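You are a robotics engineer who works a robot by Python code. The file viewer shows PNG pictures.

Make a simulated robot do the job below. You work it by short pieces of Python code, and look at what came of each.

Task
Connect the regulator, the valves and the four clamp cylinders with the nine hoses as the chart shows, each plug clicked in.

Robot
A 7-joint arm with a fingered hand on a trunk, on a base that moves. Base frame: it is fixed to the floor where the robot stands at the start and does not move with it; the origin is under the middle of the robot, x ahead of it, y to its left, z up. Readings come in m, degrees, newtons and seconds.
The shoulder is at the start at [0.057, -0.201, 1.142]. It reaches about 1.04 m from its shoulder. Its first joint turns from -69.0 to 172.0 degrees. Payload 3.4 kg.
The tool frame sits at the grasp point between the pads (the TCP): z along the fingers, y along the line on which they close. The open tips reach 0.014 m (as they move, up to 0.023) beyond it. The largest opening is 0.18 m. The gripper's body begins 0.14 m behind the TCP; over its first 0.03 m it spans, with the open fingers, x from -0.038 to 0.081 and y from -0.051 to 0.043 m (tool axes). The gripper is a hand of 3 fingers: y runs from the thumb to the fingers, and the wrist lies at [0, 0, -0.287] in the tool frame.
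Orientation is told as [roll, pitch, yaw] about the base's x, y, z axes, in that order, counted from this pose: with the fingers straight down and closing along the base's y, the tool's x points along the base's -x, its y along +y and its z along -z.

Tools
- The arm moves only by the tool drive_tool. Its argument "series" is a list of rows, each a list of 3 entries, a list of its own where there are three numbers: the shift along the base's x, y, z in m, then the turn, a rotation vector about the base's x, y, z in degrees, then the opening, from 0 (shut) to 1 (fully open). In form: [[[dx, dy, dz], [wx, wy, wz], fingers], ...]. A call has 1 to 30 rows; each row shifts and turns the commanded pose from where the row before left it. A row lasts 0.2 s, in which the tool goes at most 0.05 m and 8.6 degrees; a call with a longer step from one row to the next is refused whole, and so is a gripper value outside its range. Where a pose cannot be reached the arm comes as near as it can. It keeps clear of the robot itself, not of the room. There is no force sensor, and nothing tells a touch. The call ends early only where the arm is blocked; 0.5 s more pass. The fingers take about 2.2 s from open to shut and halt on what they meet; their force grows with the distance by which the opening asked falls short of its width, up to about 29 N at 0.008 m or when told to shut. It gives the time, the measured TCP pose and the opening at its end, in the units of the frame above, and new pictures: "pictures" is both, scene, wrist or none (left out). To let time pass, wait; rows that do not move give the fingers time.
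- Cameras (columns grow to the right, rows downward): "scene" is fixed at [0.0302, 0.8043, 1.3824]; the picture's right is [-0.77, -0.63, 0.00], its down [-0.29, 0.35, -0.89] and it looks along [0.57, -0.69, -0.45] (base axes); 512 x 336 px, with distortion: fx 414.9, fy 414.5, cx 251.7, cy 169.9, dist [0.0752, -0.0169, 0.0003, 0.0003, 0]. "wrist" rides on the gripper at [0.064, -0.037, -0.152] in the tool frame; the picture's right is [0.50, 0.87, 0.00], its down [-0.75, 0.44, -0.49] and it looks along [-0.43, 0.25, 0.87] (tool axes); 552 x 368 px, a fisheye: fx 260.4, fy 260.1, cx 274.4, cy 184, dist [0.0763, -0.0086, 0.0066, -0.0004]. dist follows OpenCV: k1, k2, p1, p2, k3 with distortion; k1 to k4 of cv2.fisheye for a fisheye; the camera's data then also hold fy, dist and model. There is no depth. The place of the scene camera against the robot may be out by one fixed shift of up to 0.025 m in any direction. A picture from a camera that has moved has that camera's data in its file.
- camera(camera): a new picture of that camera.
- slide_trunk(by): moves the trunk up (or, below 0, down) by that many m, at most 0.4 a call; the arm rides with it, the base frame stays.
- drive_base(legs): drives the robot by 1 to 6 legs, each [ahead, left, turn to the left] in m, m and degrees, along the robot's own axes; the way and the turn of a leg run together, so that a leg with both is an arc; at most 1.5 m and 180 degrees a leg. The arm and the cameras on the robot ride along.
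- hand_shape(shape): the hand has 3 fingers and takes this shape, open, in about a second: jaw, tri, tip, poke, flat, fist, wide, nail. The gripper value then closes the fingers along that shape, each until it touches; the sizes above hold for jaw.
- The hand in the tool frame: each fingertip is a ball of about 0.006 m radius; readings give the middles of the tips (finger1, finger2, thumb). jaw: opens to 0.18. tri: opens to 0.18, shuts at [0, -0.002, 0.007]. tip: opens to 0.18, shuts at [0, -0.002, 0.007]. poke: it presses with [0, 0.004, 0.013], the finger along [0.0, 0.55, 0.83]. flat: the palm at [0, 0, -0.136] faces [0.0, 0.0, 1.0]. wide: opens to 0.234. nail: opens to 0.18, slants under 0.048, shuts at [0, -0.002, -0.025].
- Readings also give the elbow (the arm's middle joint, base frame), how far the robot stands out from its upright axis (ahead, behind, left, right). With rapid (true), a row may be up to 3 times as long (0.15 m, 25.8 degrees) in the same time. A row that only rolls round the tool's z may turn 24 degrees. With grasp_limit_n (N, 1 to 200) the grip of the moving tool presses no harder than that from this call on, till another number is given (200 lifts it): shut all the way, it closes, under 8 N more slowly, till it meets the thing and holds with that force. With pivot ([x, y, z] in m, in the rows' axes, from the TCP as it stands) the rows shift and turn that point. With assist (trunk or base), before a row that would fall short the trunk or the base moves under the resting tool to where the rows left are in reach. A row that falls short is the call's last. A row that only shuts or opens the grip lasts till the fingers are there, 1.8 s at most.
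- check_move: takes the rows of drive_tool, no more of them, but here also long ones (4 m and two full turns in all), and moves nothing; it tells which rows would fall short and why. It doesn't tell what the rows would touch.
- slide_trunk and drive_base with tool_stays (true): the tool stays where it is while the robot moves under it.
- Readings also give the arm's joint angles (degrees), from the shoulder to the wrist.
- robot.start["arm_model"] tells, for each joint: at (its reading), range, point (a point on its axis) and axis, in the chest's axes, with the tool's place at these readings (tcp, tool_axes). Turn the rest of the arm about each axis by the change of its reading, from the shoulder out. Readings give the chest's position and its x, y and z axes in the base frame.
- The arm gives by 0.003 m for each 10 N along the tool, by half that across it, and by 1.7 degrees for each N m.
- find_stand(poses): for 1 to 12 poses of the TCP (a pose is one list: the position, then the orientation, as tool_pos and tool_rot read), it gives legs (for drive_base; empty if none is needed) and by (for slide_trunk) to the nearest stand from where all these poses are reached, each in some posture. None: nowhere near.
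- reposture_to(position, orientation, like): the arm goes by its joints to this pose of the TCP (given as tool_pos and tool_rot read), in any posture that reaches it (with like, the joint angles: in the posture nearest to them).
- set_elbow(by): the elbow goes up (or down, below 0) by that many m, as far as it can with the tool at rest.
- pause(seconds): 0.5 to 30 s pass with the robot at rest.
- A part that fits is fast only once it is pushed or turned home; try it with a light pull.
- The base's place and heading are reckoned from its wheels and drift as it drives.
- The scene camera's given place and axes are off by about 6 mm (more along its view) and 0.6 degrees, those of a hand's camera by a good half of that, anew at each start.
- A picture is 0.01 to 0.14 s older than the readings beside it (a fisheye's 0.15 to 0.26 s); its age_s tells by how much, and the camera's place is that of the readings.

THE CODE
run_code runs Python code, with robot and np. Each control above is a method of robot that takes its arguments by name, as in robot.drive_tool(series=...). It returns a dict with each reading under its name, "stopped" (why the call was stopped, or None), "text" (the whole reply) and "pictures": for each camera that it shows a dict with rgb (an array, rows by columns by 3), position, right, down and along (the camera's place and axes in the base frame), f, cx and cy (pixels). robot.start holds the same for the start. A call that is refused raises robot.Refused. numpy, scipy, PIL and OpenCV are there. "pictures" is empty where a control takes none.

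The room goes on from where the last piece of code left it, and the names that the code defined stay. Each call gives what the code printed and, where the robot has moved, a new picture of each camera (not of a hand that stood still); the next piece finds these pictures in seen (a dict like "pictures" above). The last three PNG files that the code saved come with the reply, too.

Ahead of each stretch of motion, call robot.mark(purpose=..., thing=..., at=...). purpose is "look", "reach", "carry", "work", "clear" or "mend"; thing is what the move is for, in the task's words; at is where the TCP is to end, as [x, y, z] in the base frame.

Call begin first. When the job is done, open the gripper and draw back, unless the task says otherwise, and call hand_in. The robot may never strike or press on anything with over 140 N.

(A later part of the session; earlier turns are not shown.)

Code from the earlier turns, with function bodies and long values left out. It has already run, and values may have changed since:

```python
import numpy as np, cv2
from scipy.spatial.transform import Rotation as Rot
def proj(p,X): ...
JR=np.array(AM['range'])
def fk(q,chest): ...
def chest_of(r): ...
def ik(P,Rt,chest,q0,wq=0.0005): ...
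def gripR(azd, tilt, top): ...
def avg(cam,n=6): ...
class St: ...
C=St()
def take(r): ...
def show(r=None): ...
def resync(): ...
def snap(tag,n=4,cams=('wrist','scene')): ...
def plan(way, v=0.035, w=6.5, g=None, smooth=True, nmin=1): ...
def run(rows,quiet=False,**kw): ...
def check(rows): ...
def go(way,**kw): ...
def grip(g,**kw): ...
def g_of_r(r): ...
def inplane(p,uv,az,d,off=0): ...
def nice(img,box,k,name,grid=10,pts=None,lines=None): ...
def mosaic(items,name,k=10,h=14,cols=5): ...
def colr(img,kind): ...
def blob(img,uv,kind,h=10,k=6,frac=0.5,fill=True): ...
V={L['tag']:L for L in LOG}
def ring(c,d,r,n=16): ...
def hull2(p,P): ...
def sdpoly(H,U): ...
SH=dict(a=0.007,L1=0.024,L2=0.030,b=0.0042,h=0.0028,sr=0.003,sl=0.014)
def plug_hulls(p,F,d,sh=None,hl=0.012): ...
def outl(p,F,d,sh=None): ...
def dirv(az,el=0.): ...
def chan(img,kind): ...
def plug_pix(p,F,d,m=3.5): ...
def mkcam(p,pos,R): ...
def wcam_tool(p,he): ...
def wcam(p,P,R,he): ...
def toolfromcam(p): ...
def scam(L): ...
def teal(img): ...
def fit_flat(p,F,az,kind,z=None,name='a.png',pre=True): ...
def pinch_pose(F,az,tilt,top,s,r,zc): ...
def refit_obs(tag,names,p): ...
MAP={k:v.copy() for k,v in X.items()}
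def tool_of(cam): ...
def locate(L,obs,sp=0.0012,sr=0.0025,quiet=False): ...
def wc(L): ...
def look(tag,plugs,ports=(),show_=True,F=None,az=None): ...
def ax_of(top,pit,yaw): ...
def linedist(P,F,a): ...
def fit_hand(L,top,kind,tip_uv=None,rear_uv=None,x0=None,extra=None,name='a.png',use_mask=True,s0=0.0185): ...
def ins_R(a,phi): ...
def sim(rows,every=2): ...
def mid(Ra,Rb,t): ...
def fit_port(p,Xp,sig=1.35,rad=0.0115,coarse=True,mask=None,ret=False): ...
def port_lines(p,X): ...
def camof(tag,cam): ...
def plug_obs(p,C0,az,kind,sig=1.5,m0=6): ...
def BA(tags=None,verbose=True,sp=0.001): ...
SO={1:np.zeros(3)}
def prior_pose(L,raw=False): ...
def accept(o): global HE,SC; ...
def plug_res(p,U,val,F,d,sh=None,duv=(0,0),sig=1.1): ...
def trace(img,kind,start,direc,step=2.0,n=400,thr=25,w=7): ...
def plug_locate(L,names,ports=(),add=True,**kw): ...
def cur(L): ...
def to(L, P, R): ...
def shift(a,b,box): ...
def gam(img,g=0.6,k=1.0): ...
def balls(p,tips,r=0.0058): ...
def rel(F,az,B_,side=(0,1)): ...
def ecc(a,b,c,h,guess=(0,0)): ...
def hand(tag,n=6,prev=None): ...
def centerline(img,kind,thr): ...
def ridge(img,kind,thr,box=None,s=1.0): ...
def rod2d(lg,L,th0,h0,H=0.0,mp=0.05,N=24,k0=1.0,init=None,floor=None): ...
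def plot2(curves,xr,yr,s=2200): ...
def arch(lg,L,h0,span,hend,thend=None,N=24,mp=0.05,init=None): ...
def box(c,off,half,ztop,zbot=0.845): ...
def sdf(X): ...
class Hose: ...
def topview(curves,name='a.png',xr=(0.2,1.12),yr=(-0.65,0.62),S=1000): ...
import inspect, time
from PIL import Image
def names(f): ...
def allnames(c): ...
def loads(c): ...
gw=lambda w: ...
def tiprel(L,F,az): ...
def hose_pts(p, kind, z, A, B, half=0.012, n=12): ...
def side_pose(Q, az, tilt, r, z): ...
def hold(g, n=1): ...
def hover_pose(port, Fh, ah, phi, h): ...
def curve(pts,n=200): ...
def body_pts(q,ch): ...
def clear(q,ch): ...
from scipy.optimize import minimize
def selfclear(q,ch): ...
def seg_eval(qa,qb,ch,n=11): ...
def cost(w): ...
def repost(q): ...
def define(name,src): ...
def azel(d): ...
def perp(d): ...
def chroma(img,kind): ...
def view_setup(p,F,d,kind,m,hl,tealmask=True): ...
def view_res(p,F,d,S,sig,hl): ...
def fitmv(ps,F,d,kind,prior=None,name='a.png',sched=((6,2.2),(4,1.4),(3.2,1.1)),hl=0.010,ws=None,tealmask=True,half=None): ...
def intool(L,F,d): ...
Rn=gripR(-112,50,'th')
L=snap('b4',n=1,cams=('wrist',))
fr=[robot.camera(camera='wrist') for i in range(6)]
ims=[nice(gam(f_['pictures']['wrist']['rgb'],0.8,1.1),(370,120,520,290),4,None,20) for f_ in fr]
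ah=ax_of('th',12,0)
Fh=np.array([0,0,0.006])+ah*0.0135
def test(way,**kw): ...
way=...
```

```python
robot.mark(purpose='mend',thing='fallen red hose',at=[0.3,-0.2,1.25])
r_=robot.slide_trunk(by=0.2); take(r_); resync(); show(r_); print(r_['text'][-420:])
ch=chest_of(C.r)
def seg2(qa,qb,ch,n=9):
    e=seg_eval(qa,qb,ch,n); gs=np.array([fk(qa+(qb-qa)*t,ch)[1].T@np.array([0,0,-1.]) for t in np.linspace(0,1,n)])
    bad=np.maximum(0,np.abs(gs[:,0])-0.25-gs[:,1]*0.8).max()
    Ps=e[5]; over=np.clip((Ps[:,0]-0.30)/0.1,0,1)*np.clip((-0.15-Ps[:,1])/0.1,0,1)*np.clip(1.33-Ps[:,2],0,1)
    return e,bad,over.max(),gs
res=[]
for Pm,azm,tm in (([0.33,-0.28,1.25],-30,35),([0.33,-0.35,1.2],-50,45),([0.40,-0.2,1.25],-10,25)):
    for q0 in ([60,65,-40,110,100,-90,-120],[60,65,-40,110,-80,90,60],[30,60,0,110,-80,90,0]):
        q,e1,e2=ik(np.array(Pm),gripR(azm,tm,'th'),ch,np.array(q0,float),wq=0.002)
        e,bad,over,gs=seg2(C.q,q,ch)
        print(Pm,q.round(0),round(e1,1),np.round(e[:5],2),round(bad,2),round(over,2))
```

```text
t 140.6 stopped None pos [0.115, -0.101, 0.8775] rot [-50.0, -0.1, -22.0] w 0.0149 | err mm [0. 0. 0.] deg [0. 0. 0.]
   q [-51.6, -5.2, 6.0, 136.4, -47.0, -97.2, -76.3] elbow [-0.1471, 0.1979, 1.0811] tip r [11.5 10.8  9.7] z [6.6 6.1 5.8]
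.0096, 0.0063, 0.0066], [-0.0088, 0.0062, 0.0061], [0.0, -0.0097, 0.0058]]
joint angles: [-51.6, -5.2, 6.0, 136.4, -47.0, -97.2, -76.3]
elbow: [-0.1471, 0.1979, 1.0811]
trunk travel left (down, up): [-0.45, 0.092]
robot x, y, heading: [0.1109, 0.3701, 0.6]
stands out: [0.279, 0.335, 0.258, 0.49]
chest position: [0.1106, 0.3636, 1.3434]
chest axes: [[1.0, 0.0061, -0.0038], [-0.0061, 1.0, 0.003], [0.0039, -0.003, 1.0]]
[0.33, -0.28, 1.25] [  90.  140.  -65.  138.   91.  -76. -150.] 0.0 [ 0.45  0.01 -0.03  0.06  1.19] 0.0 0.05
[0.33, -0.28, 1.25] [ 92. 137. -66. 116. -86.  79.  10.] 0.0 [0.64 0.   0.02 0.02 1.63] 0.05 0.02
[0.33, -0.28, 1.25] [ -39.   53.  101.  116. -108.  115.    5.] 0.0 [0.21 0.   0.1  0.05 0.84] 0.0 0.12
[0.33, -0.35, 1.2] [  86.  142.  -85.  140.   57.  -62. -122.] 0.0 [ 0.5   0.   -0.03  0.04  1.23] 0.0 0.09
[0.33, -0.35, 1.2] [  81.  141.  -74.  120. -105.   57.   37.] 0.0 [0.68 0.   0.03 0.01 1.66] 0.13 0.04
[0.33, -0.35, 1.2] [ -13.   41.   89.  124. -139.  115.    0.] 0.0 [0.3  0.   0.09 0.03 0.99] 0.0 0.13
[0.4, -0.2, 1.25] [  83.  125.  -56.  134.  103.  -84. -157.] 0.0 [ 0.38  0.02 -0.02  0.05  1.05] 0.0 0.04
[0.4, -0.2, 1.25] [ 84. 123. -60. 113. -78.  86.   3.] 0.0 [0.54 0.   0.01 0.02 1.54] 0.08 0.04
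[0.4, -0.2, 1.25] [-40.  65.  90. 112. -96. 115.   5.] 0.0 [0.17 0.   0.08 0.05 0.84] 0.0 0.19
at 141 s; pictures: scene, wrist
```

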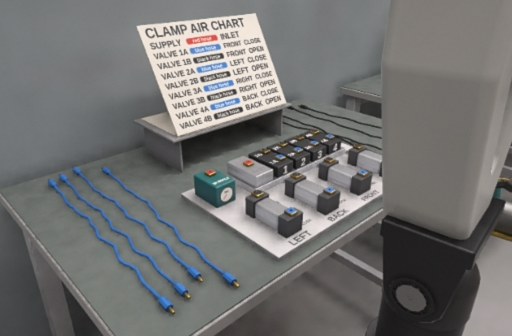

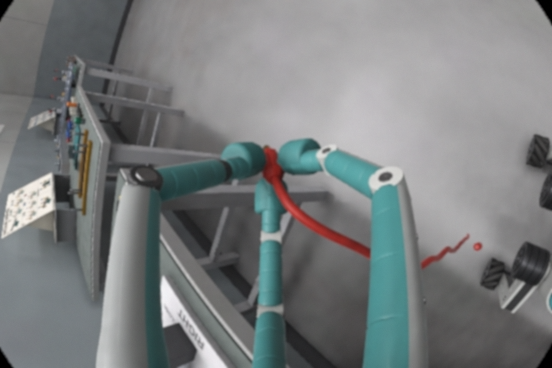

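```python
Pe,Re=hover_pose(MAP['SUP'],Fh,ah,-160,0.03)
for q0 in ([90,40,-80,90,100,-80,-150],[90,40,-80,90,-80,80,20],[60,50,-50,90,120,-90,-150],[60,50,-50,90,-60,90,20]):
    q,e1,e2=ik(Pe,Re,ch,np.array(q0,float),wq=0.002); print('at SUP',q.round(0),round(e1,1),np.array(fk(q,ch)[2])[3].round(2))
def cost1(w):
    e,bad,over,gs=seg2(C.q,w,ch,8); P_,R_,_=fk(w,ch)
    taz=azel(-R_[:,1])[0]
    c_=40*max(0,e[0]-0.17)+40*max(0,e[1]-0.03)+60*max(0,0.05-e[2])+40*max(0,0.02-e[3])+10*bad+20*max(0,over-0.03)+0.3*e[4]
    c_+=3*np.linalg.norm(P_-[0.45,-0.05,1.22])+0.03*max(0,w[1]-75)+0.03*max(0,35-w[0])+0.01*abs(taz+10)+2*max(0,R_[2,2]+0.5)
    return c_
t0=time.time(); res=[]
for w0 in ([45,70,-25,115,100,-85,-130],[35,60,-10,115,60,-80,-100],[45,70,-25,115,-70,70,0]):
    r_=minimize(cost1,np.array(w0,float),method='Nelder-Mead',bounds=[(a_+5,b_-5) for a_,b_ in JR],options=dict(maxfev=900,initial_simplex=np.array(w0,float)+np.vstack([np.zeros(7),np.eye(7)*15])))
    e,bad,over,gs=seg2(C.q,r_.x,ch); P_,R_,_=fk(r_.x,ch)
    print(round(r_.fun,2),r_.x.round(0),P_.round(2),'z',np.round(azel(R_[:,2])),'thumb',np.round(azel(-R_[:,1])),np.round(e[:5],2),round(bad,2),round(over,2),round(time.time()-t0)); res.append(r_.x)
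    print(e[5][::2].round(2).tolist())
```

```text
at SUP [  86.   37.  -95.   94.   93.  -93. -142.] 0.0 [ 0.46 -0.04  1.32]
at SUP [ 85.  35. -95.  71. -88.  93.  17.] 0.0 [ 0.46 -0.03  1.31]
at SUP [  72.   35.  -75.   94.   83. -105. -142.] 0.0 [ 0.45 -0.03  1.25]
at SUP [  75.   34.  -76.   71. -100.  102.   16.] 0.0 [ 0.46 -0.03  1.26]
4.71 [  49.   75.  -47.  135.   31.  -72. -116.] [0.73 0.01 1.24] z [ -7. -30.] thumb [ 0. 60.] [ 0.17  0.02 -0.03  0.03  0.87] 0.0 0.0 15
[[0.11, -0.1, 0.88], [0.44, -0.04, 0.89], [0.64, 0.05, 1.02], [0.72, 0.08, 1.14], [0.73, 0.01, 1.24]]
4.76 [  14.   60.   12.  139.   33. -107.  -75.] [ 0.61 -0.16  1.27] z [-32. -36.] thumb [-98.  29.] [ 0.15  0.01 -0.    0.05  0.72] 0.0 0.03 28
[[0.11, -0.1, 0.88], [0.29, -0.14, 0.88], [0.46, -0.16, 0.97], [0.57, -0.16, 1.11], [0.61, -0.16, 1.27]]
2.05 [  24.   71.   19.  135. -102.   87.   -8.] [0.57 0.09 1.31] z [ 12. -35.] thumb [65. 41.] [0.18 0.   0.04 0.02 1.2 ] 0.0 0.01 40
[[0.11, -0.1, 0.88], [0.49, -0.14, 1.13], [0.59, 0.1, 1.39], [0.57, 0.25, 1.36], [0.57, 0.09, 1.31]]
at 141 s; pictures: none, as the robot has not moved
```

```python
def pen(e,bad,over): return 40*max(0,e[0]-0.16)+40*max(0,e[1]-0.03)+60*max(0,0.06-e[2])+40*max(0,0.02-e[3])+10*bad+20*max(0,over-0.02)+e[4]
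t0=time.time(); res=[]
Pm=np.array([0.47,-0.02,1.16]); Rm=gripR(5,22,'th')
for qf0,w0 in (([65,62,-60,125,100,-95,-140],[-20,70,60,135,70,-75,-120]),([65,62,-60,105,-80,95,20],[-20,60,60,115,-80,80,-20])):
    qf,e1,_=ik(Pm,Rm,ch,np.array(qf0,float),wq=0.002); print('final',qf.round(0),round(e1,1))
    def cost2(w): return pen(*seg2(C.q,w,ch,7)[:3])+pen(*seg2(w,qf,ch,7)[:3])
    r_=minimize(cost2,np.array(w0,float),method='Nelder-Mead',bounds=[(a_+5,b_-5) for a_,b_ in JR],options=dict(maxfev=800,initial_simplex=np.array(w0,float)+np.vstack([np.zeros(7),np.eye(7)*-20])))
    print(round(r_.fun,2),r_.x.round(0),round(time.time()-t0)); res.append((r_.x,qf))
    for a_,b_ in ((C.q,r_.x),(r_.x,qf)):
        e,bad,over,gs=seg2(a_,b_,ch); print('  ',np.round(e[:5],2),round(bad,2),round(over,2),e[5][::2].round(2).tolist(),gs[::2].round(1).tolist())
```

```text
final [  12.  147.  -24.  144.  124.  -28. -162.] 15.5
0.79 [ -57.   67.   59.  139.   89. -110. -124.] 22
   [0.12 0.02 0.05 0.07 0.4 ] 0.0 0.0 [[0.11, -0.1, 0.88], [0.13, -0.18, 0.86], [0.19, -0.22, 0.88], [0.27, -0.19, 0.94], [0.33, -0.11, 1.02]] [[0.0, 0.8, 0.6], [-0.2, 0.6, 0.8], [-0.3, 0.3, 0.9], [-0.2, 0.0, 1.0], [-0.1, -0.2, 1.0]]
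   [0.15 0.   0.09 0.19 0.4 ] 0.0 0.0 [[0.33, -0.11, 1.02], [0.42, 0.02, 1.04], [0.44, 0.08, 1.06], [0.46, 0.06, 1.09], [0.48, -0.03, 1.17]] [[-0.1, -0.2, 1.0], [0.1, -0.1, 1.0], [0.2, -0.0, 1.0], [0.2, 0.1, 1.0], [0.0, 0.3, 0.9]]
final [ 75. 105. -61. 129. -86.  78.  22.] 0.0
1.08 [-40.  83.  46. 125. -99.  80.  -7.] 46
   [0.17 0.   0.07 0.03 0.95] 0.0 0.13 [[0.11, -0.1, 0.88], [0.41, -0.2, 1.06], [0.58, -0.02, 1.18], [0.57, 0.11, 1.12], [0.52, 0.0, 1.08]] [[0.0, 0.8, 0.6], [0.5, 0.8, 0.1], [0.4, 0.9, -0.1], [0.1, 0.9, 0.5], [-0.2, 0.3, 0.9]]
   [0.04 0.   0.16 0.21 0.14] 0.0 0.0 [[0.52, 0.0, 1.08], [0.52, 0.03, 1.11], [0.52, 0.02, 1.13], [0.5, -0.0, 1.15], [0.47, -0.02, 1.16]] [[-0.2, 0.3, 0.9], [-0.2, 0.3, 0.9], [-0.2, 0.3, 0.9], [-0.1, 0.3, 0.9], [-0.0, 0.4, 0.9]]
at 141 s; pictures: none, as the robot has not moved
```

```python
t0=time.time()
Pm=np.array([0.615,0.135,1.06]); Rm=gripR(15,0,'th')
qf,e1,_=ik(Pm,Rm,ch,np.array([80,48,-82,105,95,-95,-142.]),wq=0.002); print('final',qf.round(0),round(e1,1))
def cost2(w): return pen(*seg2(C.q,w,ch,7)[:3])+pen(*seg2(w,qf,ch,9)[:3])
for w0 in ([-57,67,59,139,89,-110,-124],[-30,80,30,139,89,-100,-124]):
    r_=minimize(cost2,np.array(w0,float),method='Nelder-Mead',bounds=[(a_+4,b_-4) for a_,b_ in JR],options=dict(maxfev=700,initial_simplex=np.array(w0,float)+np.vstack([np.zeros(7),np.diag([15,15,-15,-10,15,15,15])])))
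    print(round(r_.fun,2),r_.x.round(0),round(time.time()-t0)); res.append((r_.x,qf))
    for a_,b_ in ((C.q,r_.x),(r_.x,qf)):
        e,bad,over,gs=seg2(a_,b_,ch); print('  ',np.round(e[:5],2),round(bad,2),round(over,2),e[5][::2].round(2).tolist(),gs[::2].round(1).tolist())
```

```text
final [  83.   56.  -81.  120.   88.  -95. -132.] 0.0
1.44 [ -50.   70.   78.  140.  107. -110. -167.] 24
   [0.16 0.01 0.06 0.08 0.56] 0.0 0.06 [[0.11, -0.1, 0.88], [0.14, -0.2, 0.87], [0.23, -0.24, 0.92], [0.34, -0.2, 1.02], [0.39, -0.07, 1.15]] [[0.0, 0.8, 0.6], [-0.2, 0.5, 0.8], [-0.2, 0.3, 0.9], [-0.1, 0.1, 1.0], [0.1, 0.1, 1.0]]
   [0.05 0.   0.11 0.26 0.36] 0.05 0.0 [[0.39, -0.07, 1.15], [0.45, -0.01, 1.1], [0.51, 0.08, 1.07], [0.56, 0.15, 1.06], [0.62, 0.13, 1.06]] [[0.1, 0.1, 1.0], [0.3, 0.1, 0.9], [0.4, 0.1, 0.9], [0.3, 0.0, 1.0], [0.0, -0.0, 1.0]]
4.07 [   0.   64.    7.  140.   33. -110. -112.] 47
   [ 0.11  0.01 -0.01  0.05  0.58] 0.0 0.01 [[0.11, -0.1, 0.88], [0.27, -0.13, 0.87], [0.41, -0.15, 0.93], [0.51, -0.15, 1.02], [0.56, -0.15, 1.14]] [[0.0, 0.8, 0.6], [0.1, 0.6, 0.8], [0.1, 0.6, 0.8], [0.1, 0.6, 0.8], [-0.1, 0.7, 0.8]]
   [0.04 0.   0.12 0.24 0.33] 0.0 0.01 [[0.56, -0.15, 1.14], [0.61, -0.05, 1.09], [0.63, 0.05, 1.07], [0.63, 0.11, 1.06], [0.62, 0.13, 1.06]] [[-0.1, 0.7, 0.8], [-0.1, 0.5, 0.9], [-0.0, 0.3, 0.9], [-0.0, 0.2, 1.0], [0.0, -0.0, 1.0]]
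at 141 s; pictures: none, as the robot has not moved
```

```python
w1,qf=res[-2]
robot.mark(purpose='carry',thing='red hose plug',at=Pe.round(3).tolist())
r_=repost(w1); print(C.tips*1e3)
e,bad,over,gs=seg2(C.q,qf,chest_of(C.r)); print(np.round(e[:5],2),bad,over)
if r_['gripper_width']>0.012 and e[2]>0.05 and not r_['stopped']:
    r_=repost(qf); print(C.tips*1e3)
L=snap('b5',n=1); V['b5']=L
nice(gam(L['wrist']['rgb'],0.7,1.2),(238,127,308,207),9,'a.png',10);
```

```text
t 146.3 stopped None pos [0.3886, -0.0735, 1.149] rot [-6.6, -6.2, 113.4] w 0.0146 | err mm [-0.1 -0.6  0.6] deg [ 0.34 -0.01 -0.07]
   q [-44.7, 68.3, 75.3, 140.7, 107.2, -111.8, -166.2] elbow [0.0602, -0.2016, 1.2612] tip r [11.5  9.9  9.7] z [6.6 5.1 5.8]
[[ 9.6  6.3  6.6]
 [-8.   5.9  5.1]
 [ 0.  -9.7  5.8]]
[0.05 0.   0.12 0.26 0.36] 0.03960529048254281 0.0
t 152.0 stopped None pos [0.619, 0.133, 1.0614] rot [-0.3, -0.3, 105.1] w 0.0145 | err mm [1.6 1.  0.5] deg [ 0.2  -0.29  0.1 ]
   q [80.3, 56.9, -77.5, 120.8, 87.3, -96.1, -131.7] elbow [0.3707, -0.1371, 1.3114] tip r [11.5  9.7  9.7] z [6.6 6.  5.8]
[[ 9.6  6.3  6.6]
 [-7.7  5.9  6. ]
 [ 0.  -9.7  5.8]]
at 152 s; pictures: scene, wrist, a.png
```

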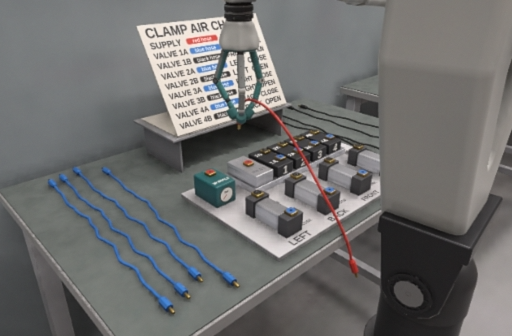

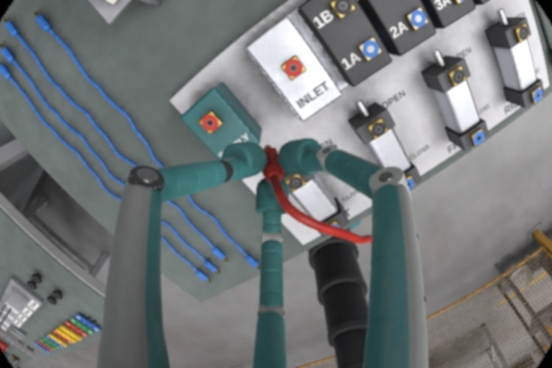

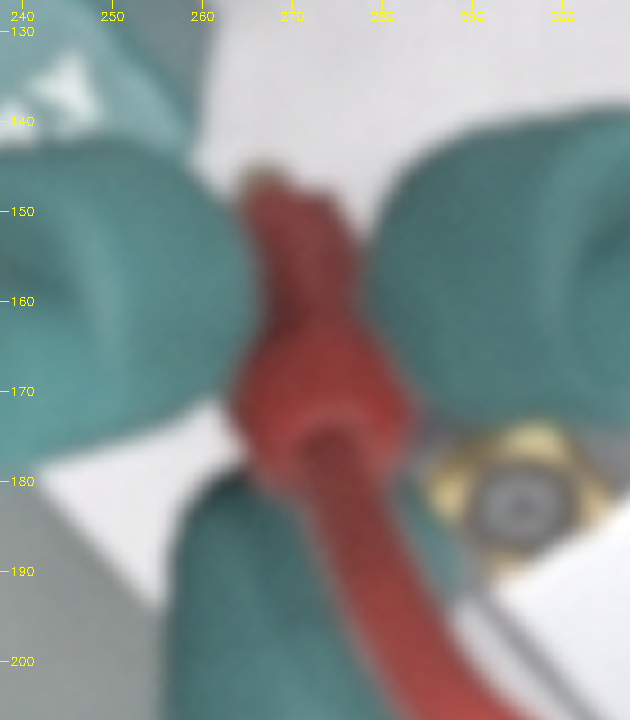

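```python
ah=ax_of('th',10,2); Fh=np.array([0.0005,0.0005,0.006])+ah*0.0175
Pe,Re=hover_pose(MAP['SUP'],Fh,ah,-158,0.028)
mv([(Pe+[-0.012,-0.012,0.025],mid(C.cR,Re,0.8)),(Pe,Re)],v=0.025,settle=2)
L=snap('b6',n=3); V['b6']=L; print(C.tips*1e3)
plug_locate(L,[],ports=('SUP','INL','1A','BO','1B'),add=False)
pw=wc(L); ps=scam(L); Pt,Rt=cur(L)
Fw=Pt+Rt@Fh; aw=Rt@ah; c_=proj(ps,MAP['SUP'])[0].astype(int)
a_=nice(gam(ps['rgb'],0.8,1.1),(c_[0]-16,c_[1]-34,c_[0]+16,c_[1]+8),20,None,0,lines=outl(ps,Fw,aw))
b_=nice(gam(pw['rgb'],0.75,1.15),(238,111,308,195),10,None,10,lines=outl(pw,Fw,aw))
c2=nice(gam(pw['rgb'],0.75,1.15),(248,111,298,195),10,None,10)
Image.fromarray(np.hstack([a_,b_,c2])).save('a.png')
```

```text
t 158.0 stopped None pos [0.6689, 0.1906, 0.9862] rot [9.8, -1.9, 123.4] w 0.0142 | err mm [2.3 0.  1.6] deg [ 0.03 -0.22  0.2 ]
   q [77.4, 38.3, -82.7, 98.7, 85.9, -98.8, -152.8] elbow [0.4497, -0.0437, 1.2817] tip r [11.4 10.7  9.7] z [5.8 6.3 5.8]
[[ 9.3  6.6  5.8]
 [-9.3  5.2  6.3]
 [ 0.  -9.7  5.8]]
located [0.6668 0.1925 0.9857] vs reading [-2.1  1.9 -0.5] [ 0.09  0.14 -0.12] res {'SUP': [0.5, -0.2], 'INL': [-0.0, 0.2], '1A': [-0.4, 0.7], 'BO': [0.1, 0.8], '1B': [-0.3, -1.3]}
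at 159 s; pictures: scene, wrist, a.png
```

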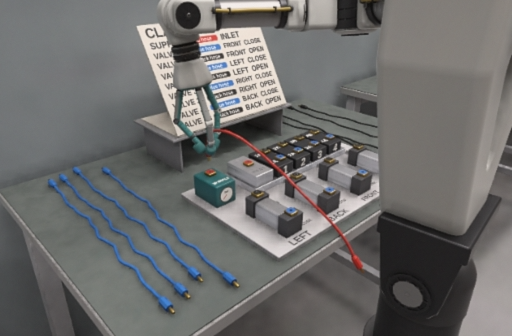

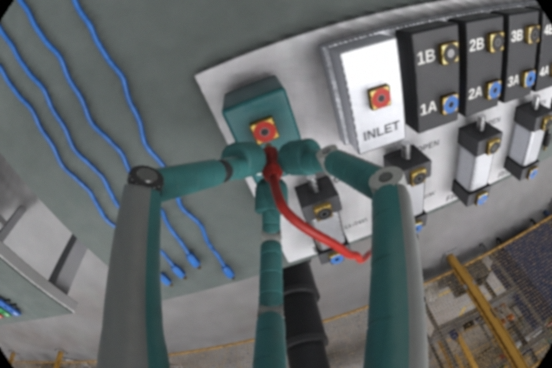

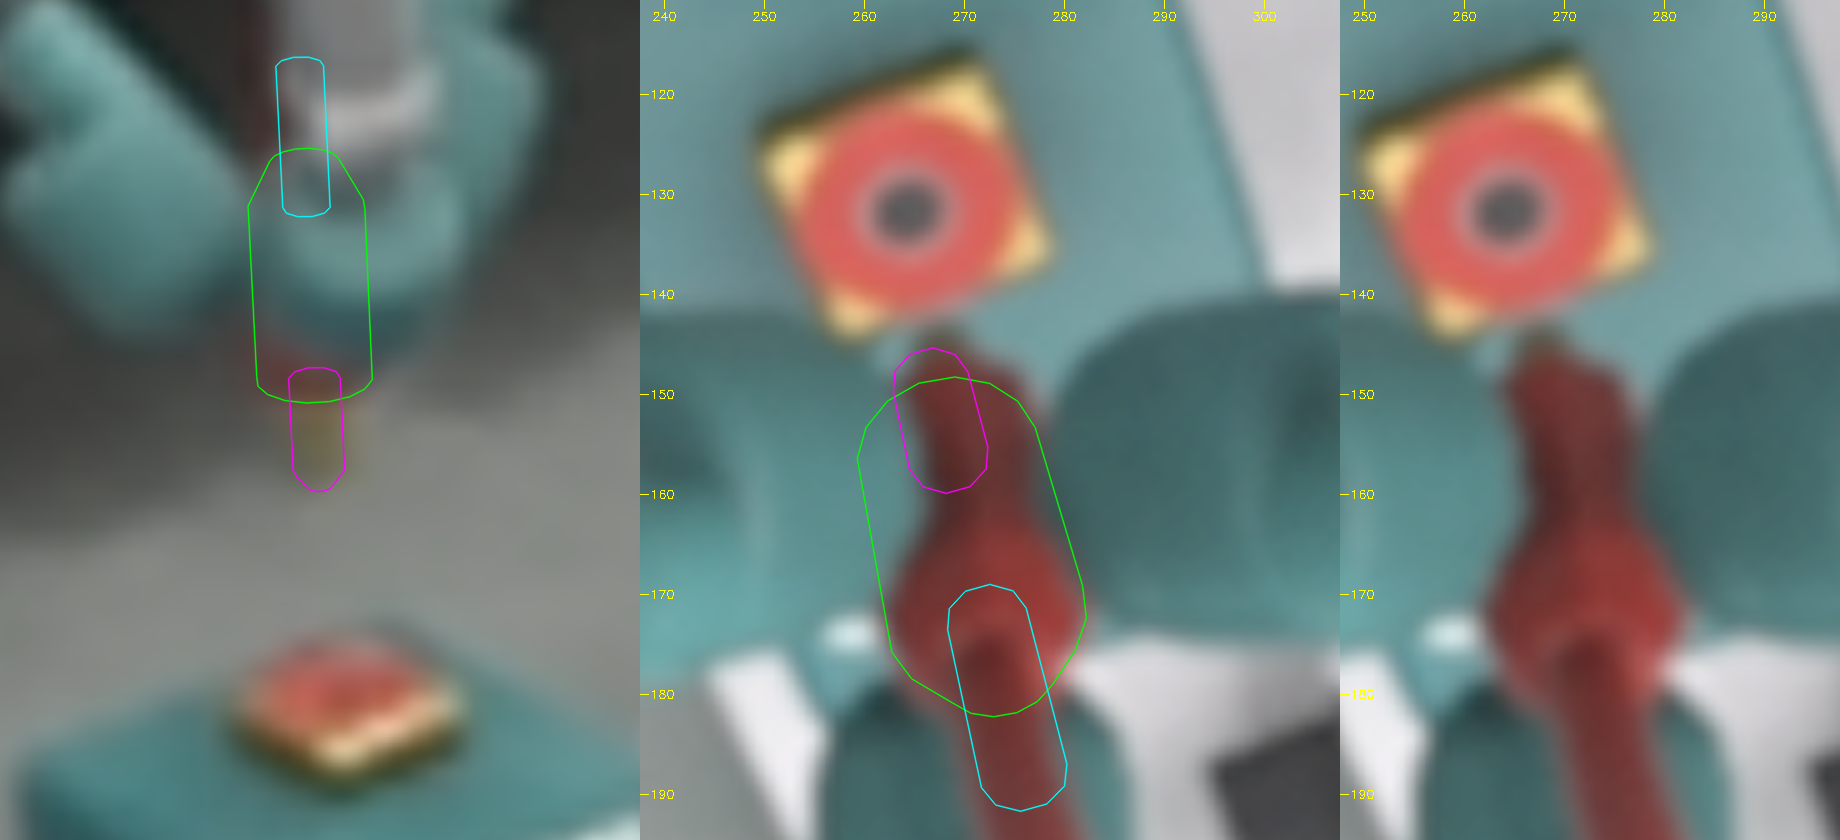

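```python
define('adj','''
def adj(L,f,a,dtip=(0,0),drear=(0,0),piv=0.020):
    # move the model's stem tip and its rear by so many pixels; the rear stays in the plane along the tool axis, the length is kept
    p=wc(L); Pt,Rt=cur(L); pt=dict(p); 
    rear=f-a*piv; tip=f+a*SH['sl']; pr=lambda X:proj(p,Pt+Rt@X)[0]
    ur=pr(rear)+drear; ut=pr(tip)+dtip; c0=rear+a*((0.006-rear[2])/a[2]); Ln=piv+SH['sl']
    def fun(x):
        r_=rear+x[:3]*1e-3; a_=np.array([a[0]+x[3],a[1]+x[4],0]); a_[2]=np.sqrt(1-a_@a_); c_=r_+a_*((0.006-r_[2])/a_[2])
        return np.r_[(pr(r_)-ur)/0.3,(pr(r_+a_*Ln)-ut)/0.3,(c_-c0)[:2]/0.0005]
    x=least_squares(fun,np.zeros(5)).x; r_=rear+x[:3]*1e-3; a_=np.array([a[0]+x[3],a[1]+x[4],0]); a_[2]=np.sqrt(1-a_@a_)
    f_=r_+a_*piv; print('f',(f_*1e3).round(1),'a',a_.round(3),'s %.1f'%((f_[2]-0.006)/a_[2]*1e3)); return f_,a_
def port_seen(L,n):
    p=wc(L); uv=fit_port(p,MAP[n],mask=np.zeros(p['rgb'].shape[:2],bool)) if n=='SUP' else fit_port(p,MAP[n]); return onz(p,uv,MAP[n][2])[0]
def upright(R,a):
    v=R@a; ax=np.cross(v,[0,0,-1.]); return Rot.from_rotvec(ax/(np.linalg.norm(ax)+1e-12)*np.arcsin(np.linalg.norm(ax))).as_matrix()@R
def ins_cmd(L,f,a,X,h):
    Pt,Rt=cur(L); R_=upright(Rt,a); return to(L,X+UP*h-R_@(f+a*SH['sl']),R_)
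''')
Fh,ah=adj(L,Fh,ah,dtip=(0.7,-2.2))
X=port_seen(L,'SUP'); Pt,Rt=cur(L); print('port',X.round(4),'tip now',(Pt+Rt@(Fh+ah*SH['sl'])-X).round(4)*1e3)
robot.mark(purpose='work',thing='red hose plug into SUPPLY',at=ins_cmd(L,Fh,ah,X,-0.014)[0].round(3).tolist())
rows=plan([ins_cmd(L,Fh,ah,X,0.012),ins_cmd(L,Fh,ah,X,0.003)],v=0.008)+[[[0,0,-0.00275],[0,0,0],0.0]]*4+hold(0.0,1)
run(rows)
Lp=L
L=snap('b7',n=2); V['b7']=L; print(C.tips*1e3)
def insview(L,Lp,n,f,a,name='a.png'):
    pw=wc(L); ps=scam(L); c_=proj(ps,MAP[n])[0].astype(int); box=(c_[0]-16,c_[1]-30,c_[0]+16,c_[1]+12)
    ims=[nice(gam(scam(Lp)['rgb'],0.8,1.1),box,14,None,0),nice(gam(ps['rgb'],0.8,1.1),box,14,None,0)]
    ims+=[nice(gam(wc(x_)['rgb'],0.75,1.15),(242,120,302,204),7,None,10) for x_ in (Lp,L)]
    Image.fromarray(np.hstack(ims)).save(name)
insview(L,Lp,'SUP',Fh,ah)
```

```text
f [ 2.2 -2.8 23.3] a [ 0.093 -0.187  0.978] s 17.7
port [0.6655 0.19   0.9192] tip now [ 1.6  0.2 29. ]
t 162.0 stopped None pos [0.6669, 0.1897, 0.9494] rot [10.6, -5.1, 123.1] w 0.015 | err mm [0.2 0.8 1.8] deg [ 0.02 -0.4  -0.07]
   q [75.0, 37.9, -84.0, 94.9, 86.4, -95.3, -156.4] elbow [0.4484, -0.0405, 1.2645] tip r [12.  10.7  9.7] z [5.4 6.5 5.8]
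[[10.4  6.   5.4]
 [-8.5  6.5  6.5]
 [ 0.  -9.7  5.8]]
at 162 s; pictures: scene, wrist, a.png
```

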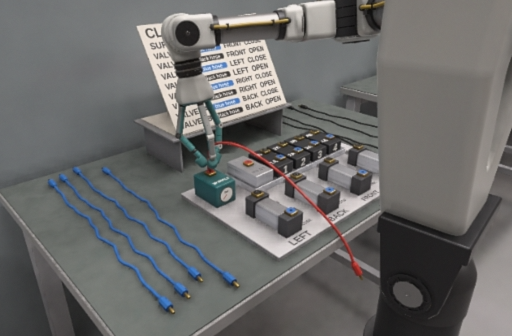

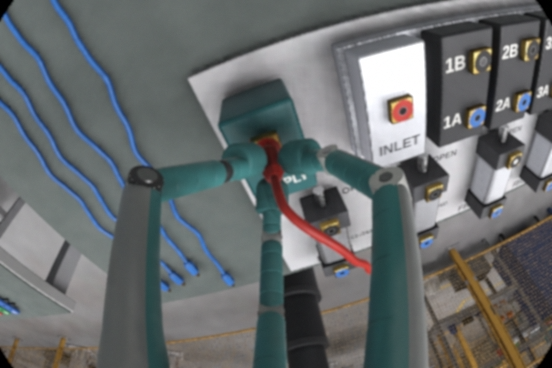

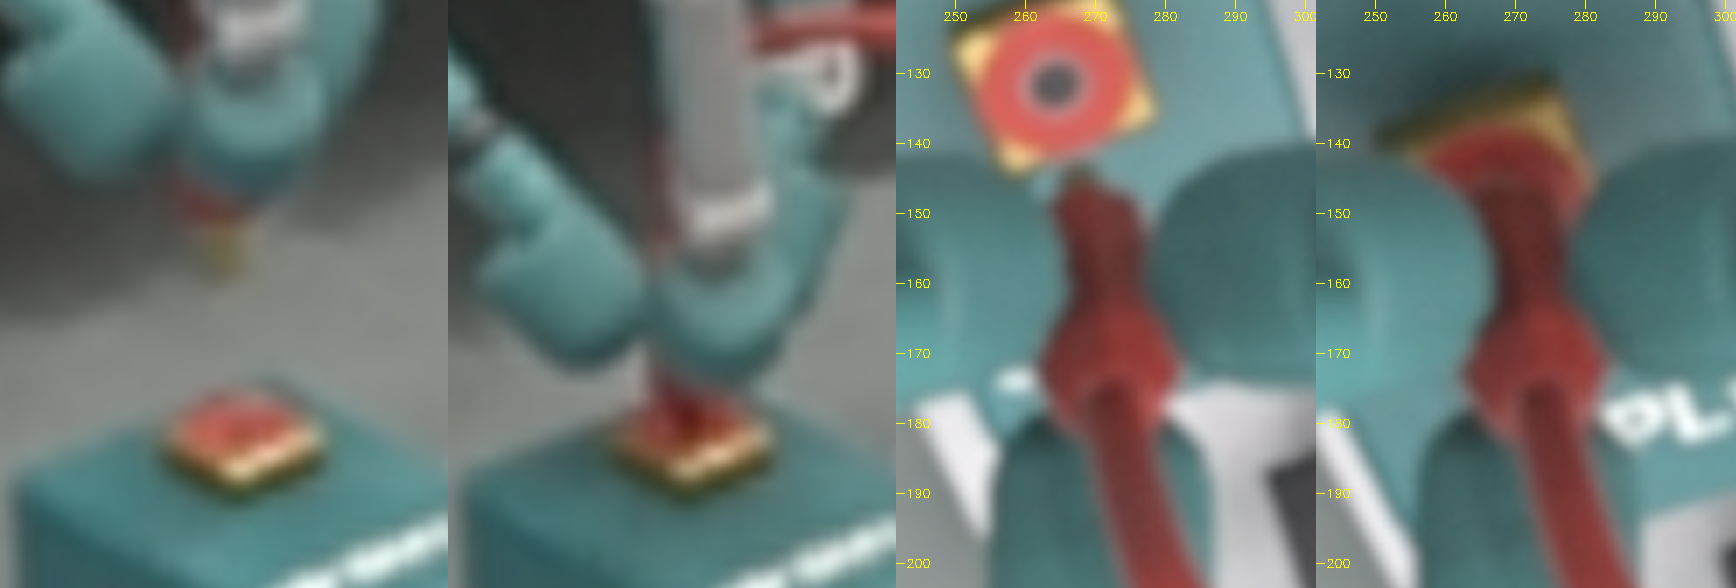

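```python
run([[[0,0,-0.00275],[0,0,0],0.0]]*4+hold(0.0,2))
Lp=L
L=snap('b8',n=2); V['b8']=L; print(C.tips*1e3)
plug_locate(L,[],ports=('INL','1A','BO','1B','2A'),add=False); plug_locate(Lp,[],ports=('INL','1A','BO','1B','2A'),add=False)
insview(L,Lp,'SUP',Fh,ah)
```

```text
t 164.0 stopped None pos [0.6693, 0.1909, 0.9416] rot [10.8, -5.2, 123.2] w 0.0152 | err mm [2.6 2.  5. ] deg [-0.01 -0.18  0.05]
   q [74.4, 37.3, -84.1, 93.3, 86.1, -94.9, -157.4] elbow [0.4484, -0.0394, 1.2623] tip r [11.9 10.3  8.6] z [6.3 4.9 4.8]
[[10.   6.4  6.3]
 [-7.8  6.8  4.9]
 [-0.4 -8.6  4.8]]
located [0.6674 0.1923 0.9423] vs reading [-1.9  1.4  0.7] [ 0.12  0.12 -0.1 ] res {'INL': [0.2, 0.1], '1A': [-0.5, 0.5], 'BO': [0.6, 0.3], '1B': [-0.1, -1.8], '2A': [-0.5, 0.4]}
located [0.6662 0.1914 0.9498] vs reading [-0.7  1.7  0.4] [ 0.08  0.14 -0.09] res {'INL': [0.2, 0.1], '1A': [-0.4, 0.5], 'BO': [0.6, 0.4], '1B': [-0.1, -1.7], '2A': [-0.4, 0.4]}
at 164 s; pictures: scene, wrist, a.png
```

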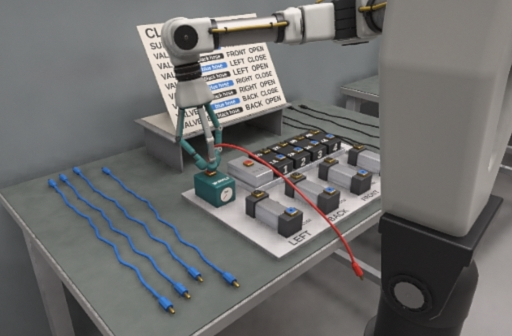

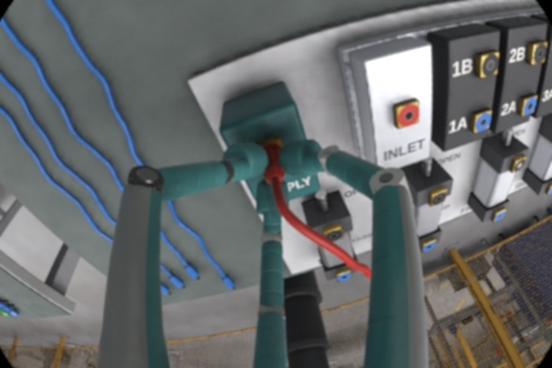

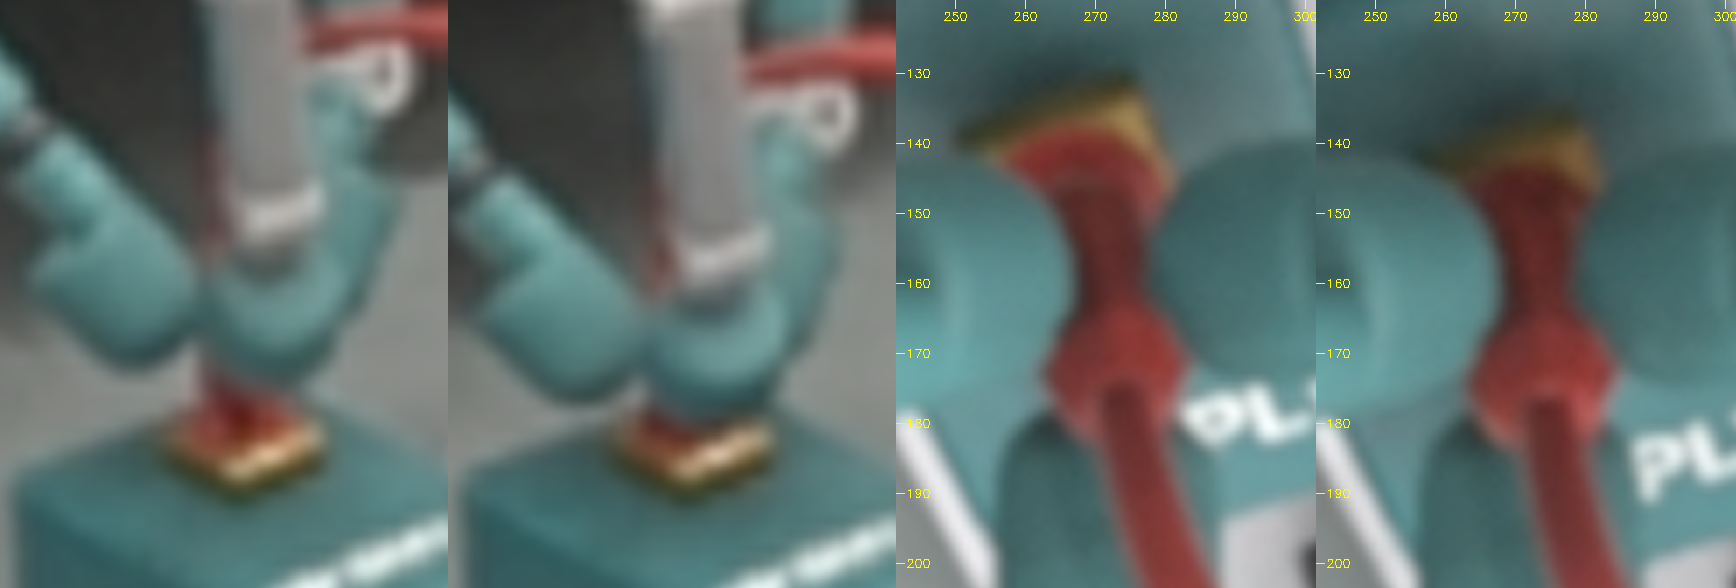

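```python
run([[[0,0,0.0033],[0,0,0],0.0]]*3+hold(0.0,1))
Lp=L
L=snap('b9',n=2); V['b9']=L; print(C.tips*1e3)
plug_locate(L,[],ports=('INL','1A','BO','1B','2A'),add=False)
insview(L,Lp,'SUP',Fh,ah)
```

```text
t 165.4 stopped None pos [0.6667, 0.1894, 0.9449] rot [11.0, -5.4, 123.1] w 0.0147 | err mm [ 0.   0.5 -1.7] deg [ 0.05  0.1  -0.03]
   q [74.5, 37.7, -83.9, 94.3, 86.4, -95.3, -156.7] elbow [0.4471, -0.0408, 1.2615] tip r [12.   9.8 10. ] z [6.  6.1 5.4]
[[ 10.2   6.3   6. ]
 [ -8.4   5.1   6.1]
 [ -0.1 -10.    5.4]]
located [0.6661 0.1916 0.9443] vs reading [-0.6  2.2 -0.6] [ 0.09  0.14 -0.12] res {'INL': [0.3, 0.0], '1A': [-0.4, 0.5], 'BO': [0.5, 0.4], '1B': [-0.1, -1.8], '2A': [-0.4, 0.4]}
at 165 s; pictures: scene, wrist, a.png
```

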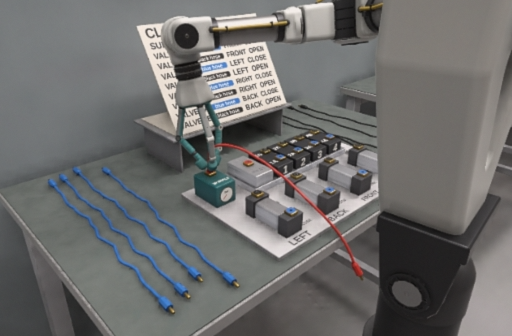

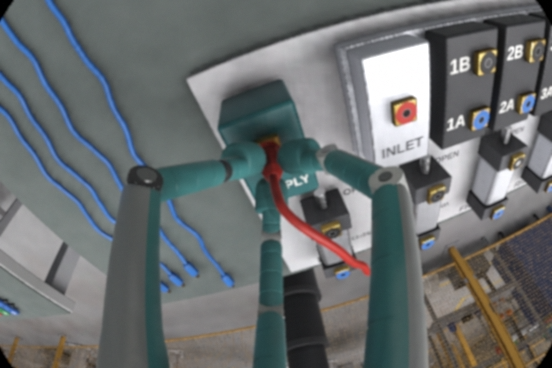

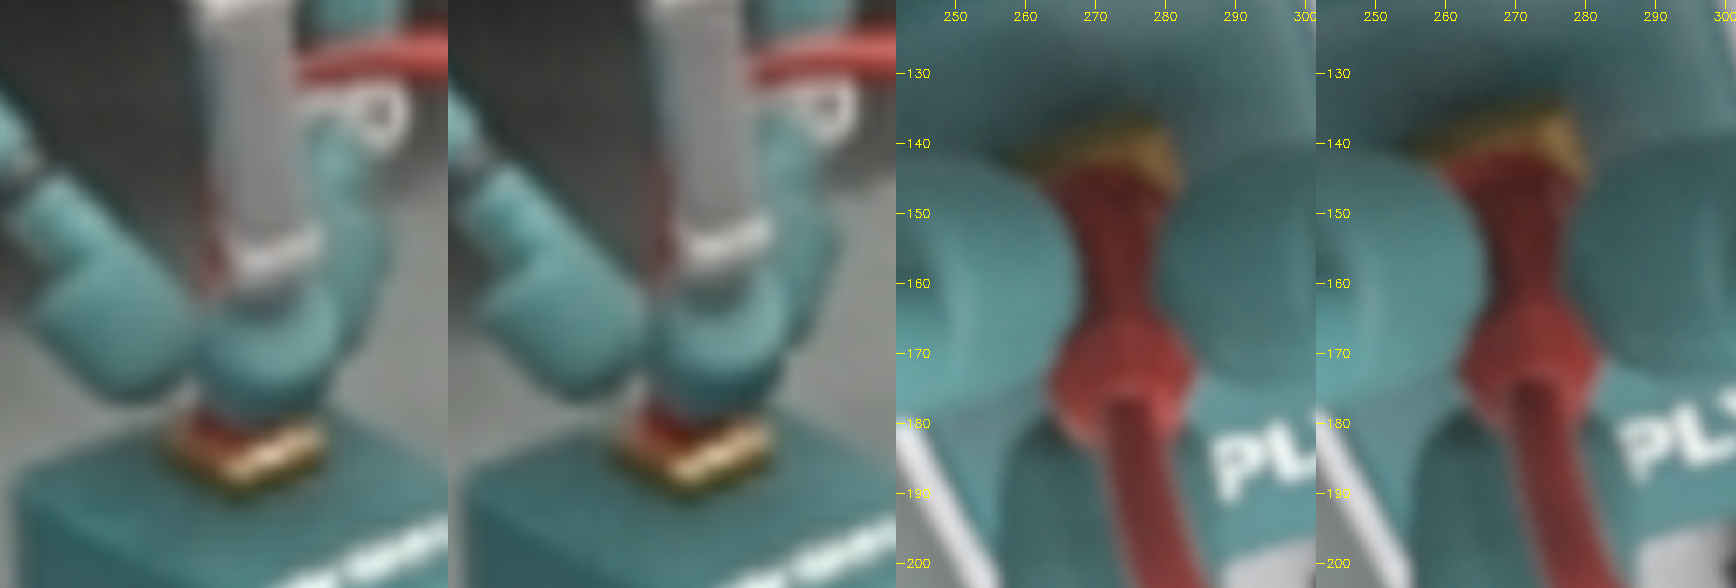

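```python
robot.mark(purpose='clear',thing='red hose plug in SUPPLY',at=(C.cp+[0,0,0.1]).round(3).tolist())
go_=g_of_r(0.022)
rows=[[[0,0,-0.004],[0,0,0],go_]]+hold(go_,2)
run(rows,grasp_limit_n=18)
way=[(C.cp+np.array([0.004,0.003,0.05]),C.cR,go_),(C.cp+np.array([-0.02,-0.01,0.125]),gripR(10,-3,'th'),go_),(np.array([0.50,0.07,1.07]),gripR(-75,5,'th'),0.25),(np.array([0.33,0.0,0.97]),gripR(-150,12,'th'),0.25)]
test(way,v=0.04,w=8)
robot.mark(purpose='reach',thing='red hose second plug',at=[0.29,0.02,0.78])
mv(way,v=0.04,w=8)
L=snap('c0',n=2); V['c0']=L
nice(gam(L['wrist']['rgb'],0.8,1.1),(0,0,552,368),2,'a.png',50);
nice(gam(L['scene']['rgb'],0.8,1.1),(180,110,400,300),5,'b.png',20);
```

```text
t 166.6 stopped None pos [0.6664, 0.1899, 0.941] rot [11.1, -5.4, 123.1] w 0.0327 | err mm [-0.3  1.  -1.6] deg [-0.01  0.18 -0.02]
   q [74.3, 37.5, -84.0, 93.8, 86.3, -95.2, -157.1] elbow [0.4462, -0.0386, 1.2604] tip r [22.7 20.8 22.1] z [6.7 7.2 7.2]
0 [0.67 0.19 0.97] [  76.   37.  -83.   94.   88.  -97. -157.] e 0.0 0.0 dq 2 clear 0.021 [ 0.45 -0.04  1.27]
4 [0.65 0.18 1.06] [  82.   47.  -78.  112.   89.  -99. -126.] e 0.0 0.0 dq 9 clear 0.119 [ 0.42 -0.09  1.31]
8 [0.59 0.14 1.07] [ 81.  57. -77. 124.  88. -98. -92.] e 0.0 0.0 dq 8 clear 0.127 [ 0.37 -0.14  1.31]
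12 [0.54 0.1  1.07] [ 80.  67. -77. 135.  87. -98. -59.] e 0.0 0.0 dq 8 clear 0.136 [ 0.31 -0.18  1.32]
16 [0.48 0.06 1.06] [  38.   66.  -32.  144.   82. -115.  -30.] e 0.8 0.1 dq 44 clear 0.125 [ 0.26 -0.18  1.22]
20 [0.41 0.03 1.02] [  19.   69.  -21.  144.   81. -115.   -4.] e 20.2 3.5 dq 6 clear 0.081 [ 0.21 -0.19  1.21]
24 [0.34 0.   0.98] [ -12.   66.    2.  144.   76. -115.   18.] e 29.8 5.1 dq 7 clear 0.042 [ 0.13 -0.19  1.19]
25 [0.33 0.   0.97] [ -17.   65.    6.  144.   75. -115.   20.] e 30.9 5.2 dq 5 clear 0.037 [ 0.12 -0.19  1.18]
NOT RUN: would fall short: row 18, 19, 20, 21, 22, 23, 24, 25, 26 (row 18: joint 4 at its end (1 is at the shoulder); short by 0.024 m and 8.0 degrees; another posture of the arm reaches the last pose; with assist the robot looks for a place from which the rows are in reach)
fingertips at the last pose, as now bent (base frame): [[0.328, 0.021, 0.96], [0.347, -0.011, 0.96], [0.31, -0.012, 0.967]]
at 167 s; pictures: scene, wrist, a.png, b.png
```

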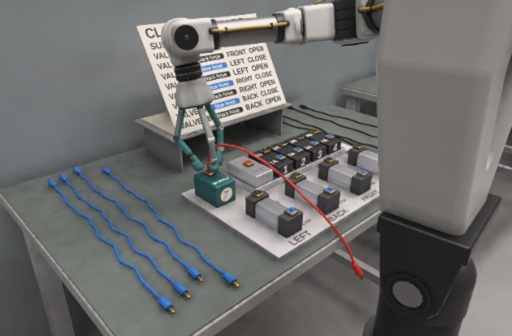

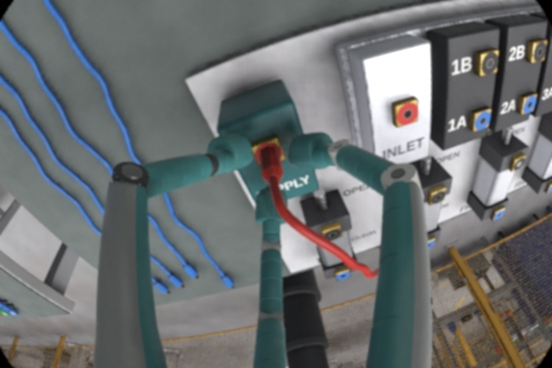

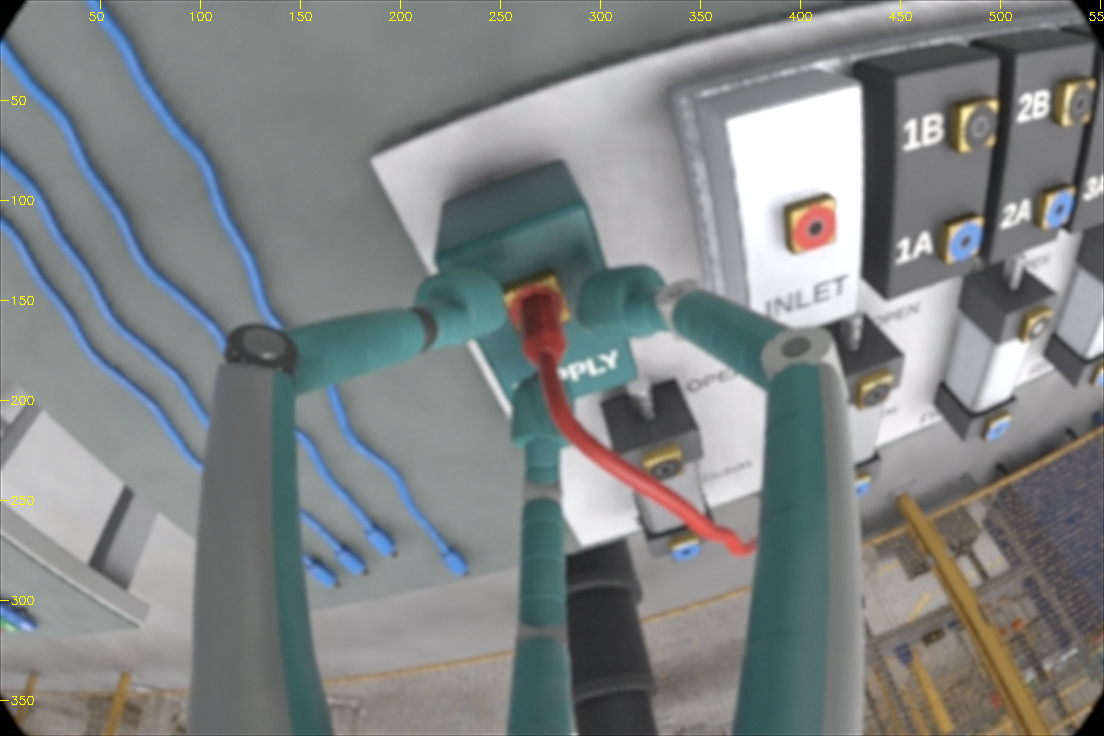

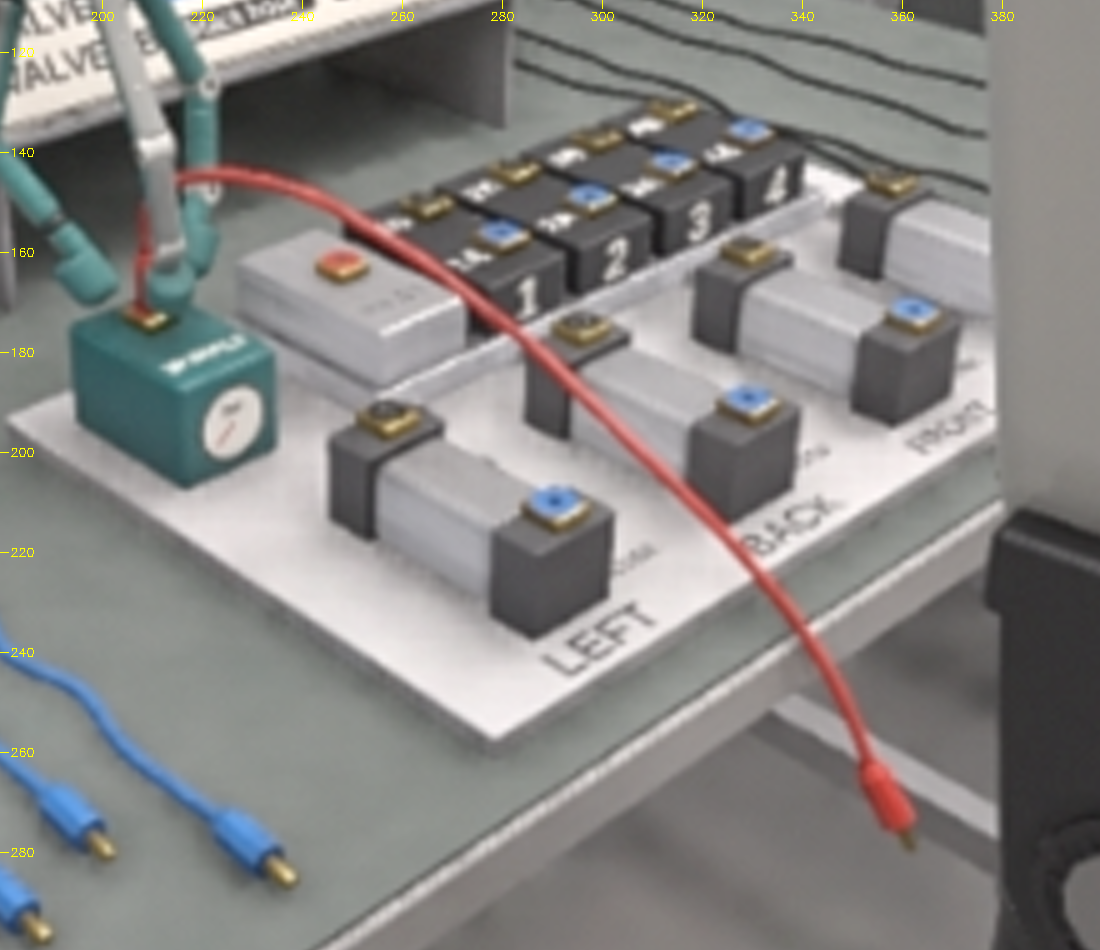

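```python
robot.mark(purpose='clear',thing='red hose plug in SUPPLY',at=[0.63,0.17,1.07])
way=[(C.cp+np.array([0.004,0.003,0.05]),C.cR,go_),(C.cp+np.array([-0.01,0.0,0.12]),gripR(10,-3,'th'),go_),(np.array([0.61,0.2,1.08]),gripR(-50,0,'th'),0.25)]
mv(way,v=0.04,w=8)
L=snap('c1',n=3); V['c1']=L
plug_locate(L,[],ports=('INL','1A','BO','1B','2A','LO','LC','BC'),add=False)
robot.mark(purpose='reach',thing='red hose second plug',at=[0.29,0.08,0.78])
print(robot.find_stand(poses=[[0.6,0.1,1.0,0,0,0]])['text'])
r_=robot.drive_base(legs=[[-0.083,-0.17,-0.6]]); take(r_); resync(); show(r_); print(r_['text'][-330:])
C.stand=2; SO[2]=np.zeros(3)
L=snap('c2',n=3); V['c2']=L
nice(gam(L['wrist']['rgb'],0.8,1.1),(0,0,552,368),2,'a.png',50);
nice(gam(V['c1']['wrist']['rgb'],0.8,1.1),(0,0,552,368),2,'b.png',50);
```

```text
t 169.7 stopped None pos [0.61, 0.2014, 1.0781] rot [0.0, -0.3, 40.3] w 0.0437 | err mm [ 0.   1.4 -1.9] deg [ 0.19 -0.23  0.3 ]
   q [82.8, 49.2, -77.3, 122.4, 89.4, -98.6, -57.2] elbow [0.4077, -0.1032, 1.3167] tip r [29.  29.6 28.3] z [8.1 6.7 8.1]
Traceback (most recent call last):
  File "code126", line 6, in <module>
    plug_locate(L,[],ports=('INL','1A','BO','1B','2A','LO','LC','BC'),add=False)
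    ~~~~~~~~~~~^^^^^^^^^^^^^^^^^^^^^^^^^^^^^^^^^^^^^^^^^^^^^^^^^^^^^^^^^^^^^^^^^
  File "code43", line 7, in plug_locate
    for n in ports: obs[n]=fit_port(p,MAP[n],mask=np.zeros((400,600),bool) if n=='SUP' else None)
                           ~~~~~~~~^^^^^^^^^^^^^^^^^^^^^^^^^^^^^^^^^^^^^^^^^^^^^^^^^^^^^^^^^^^^^^
ValueError: negative dimensions are not allowed
at 170 s; pictures: scene, wrist
```

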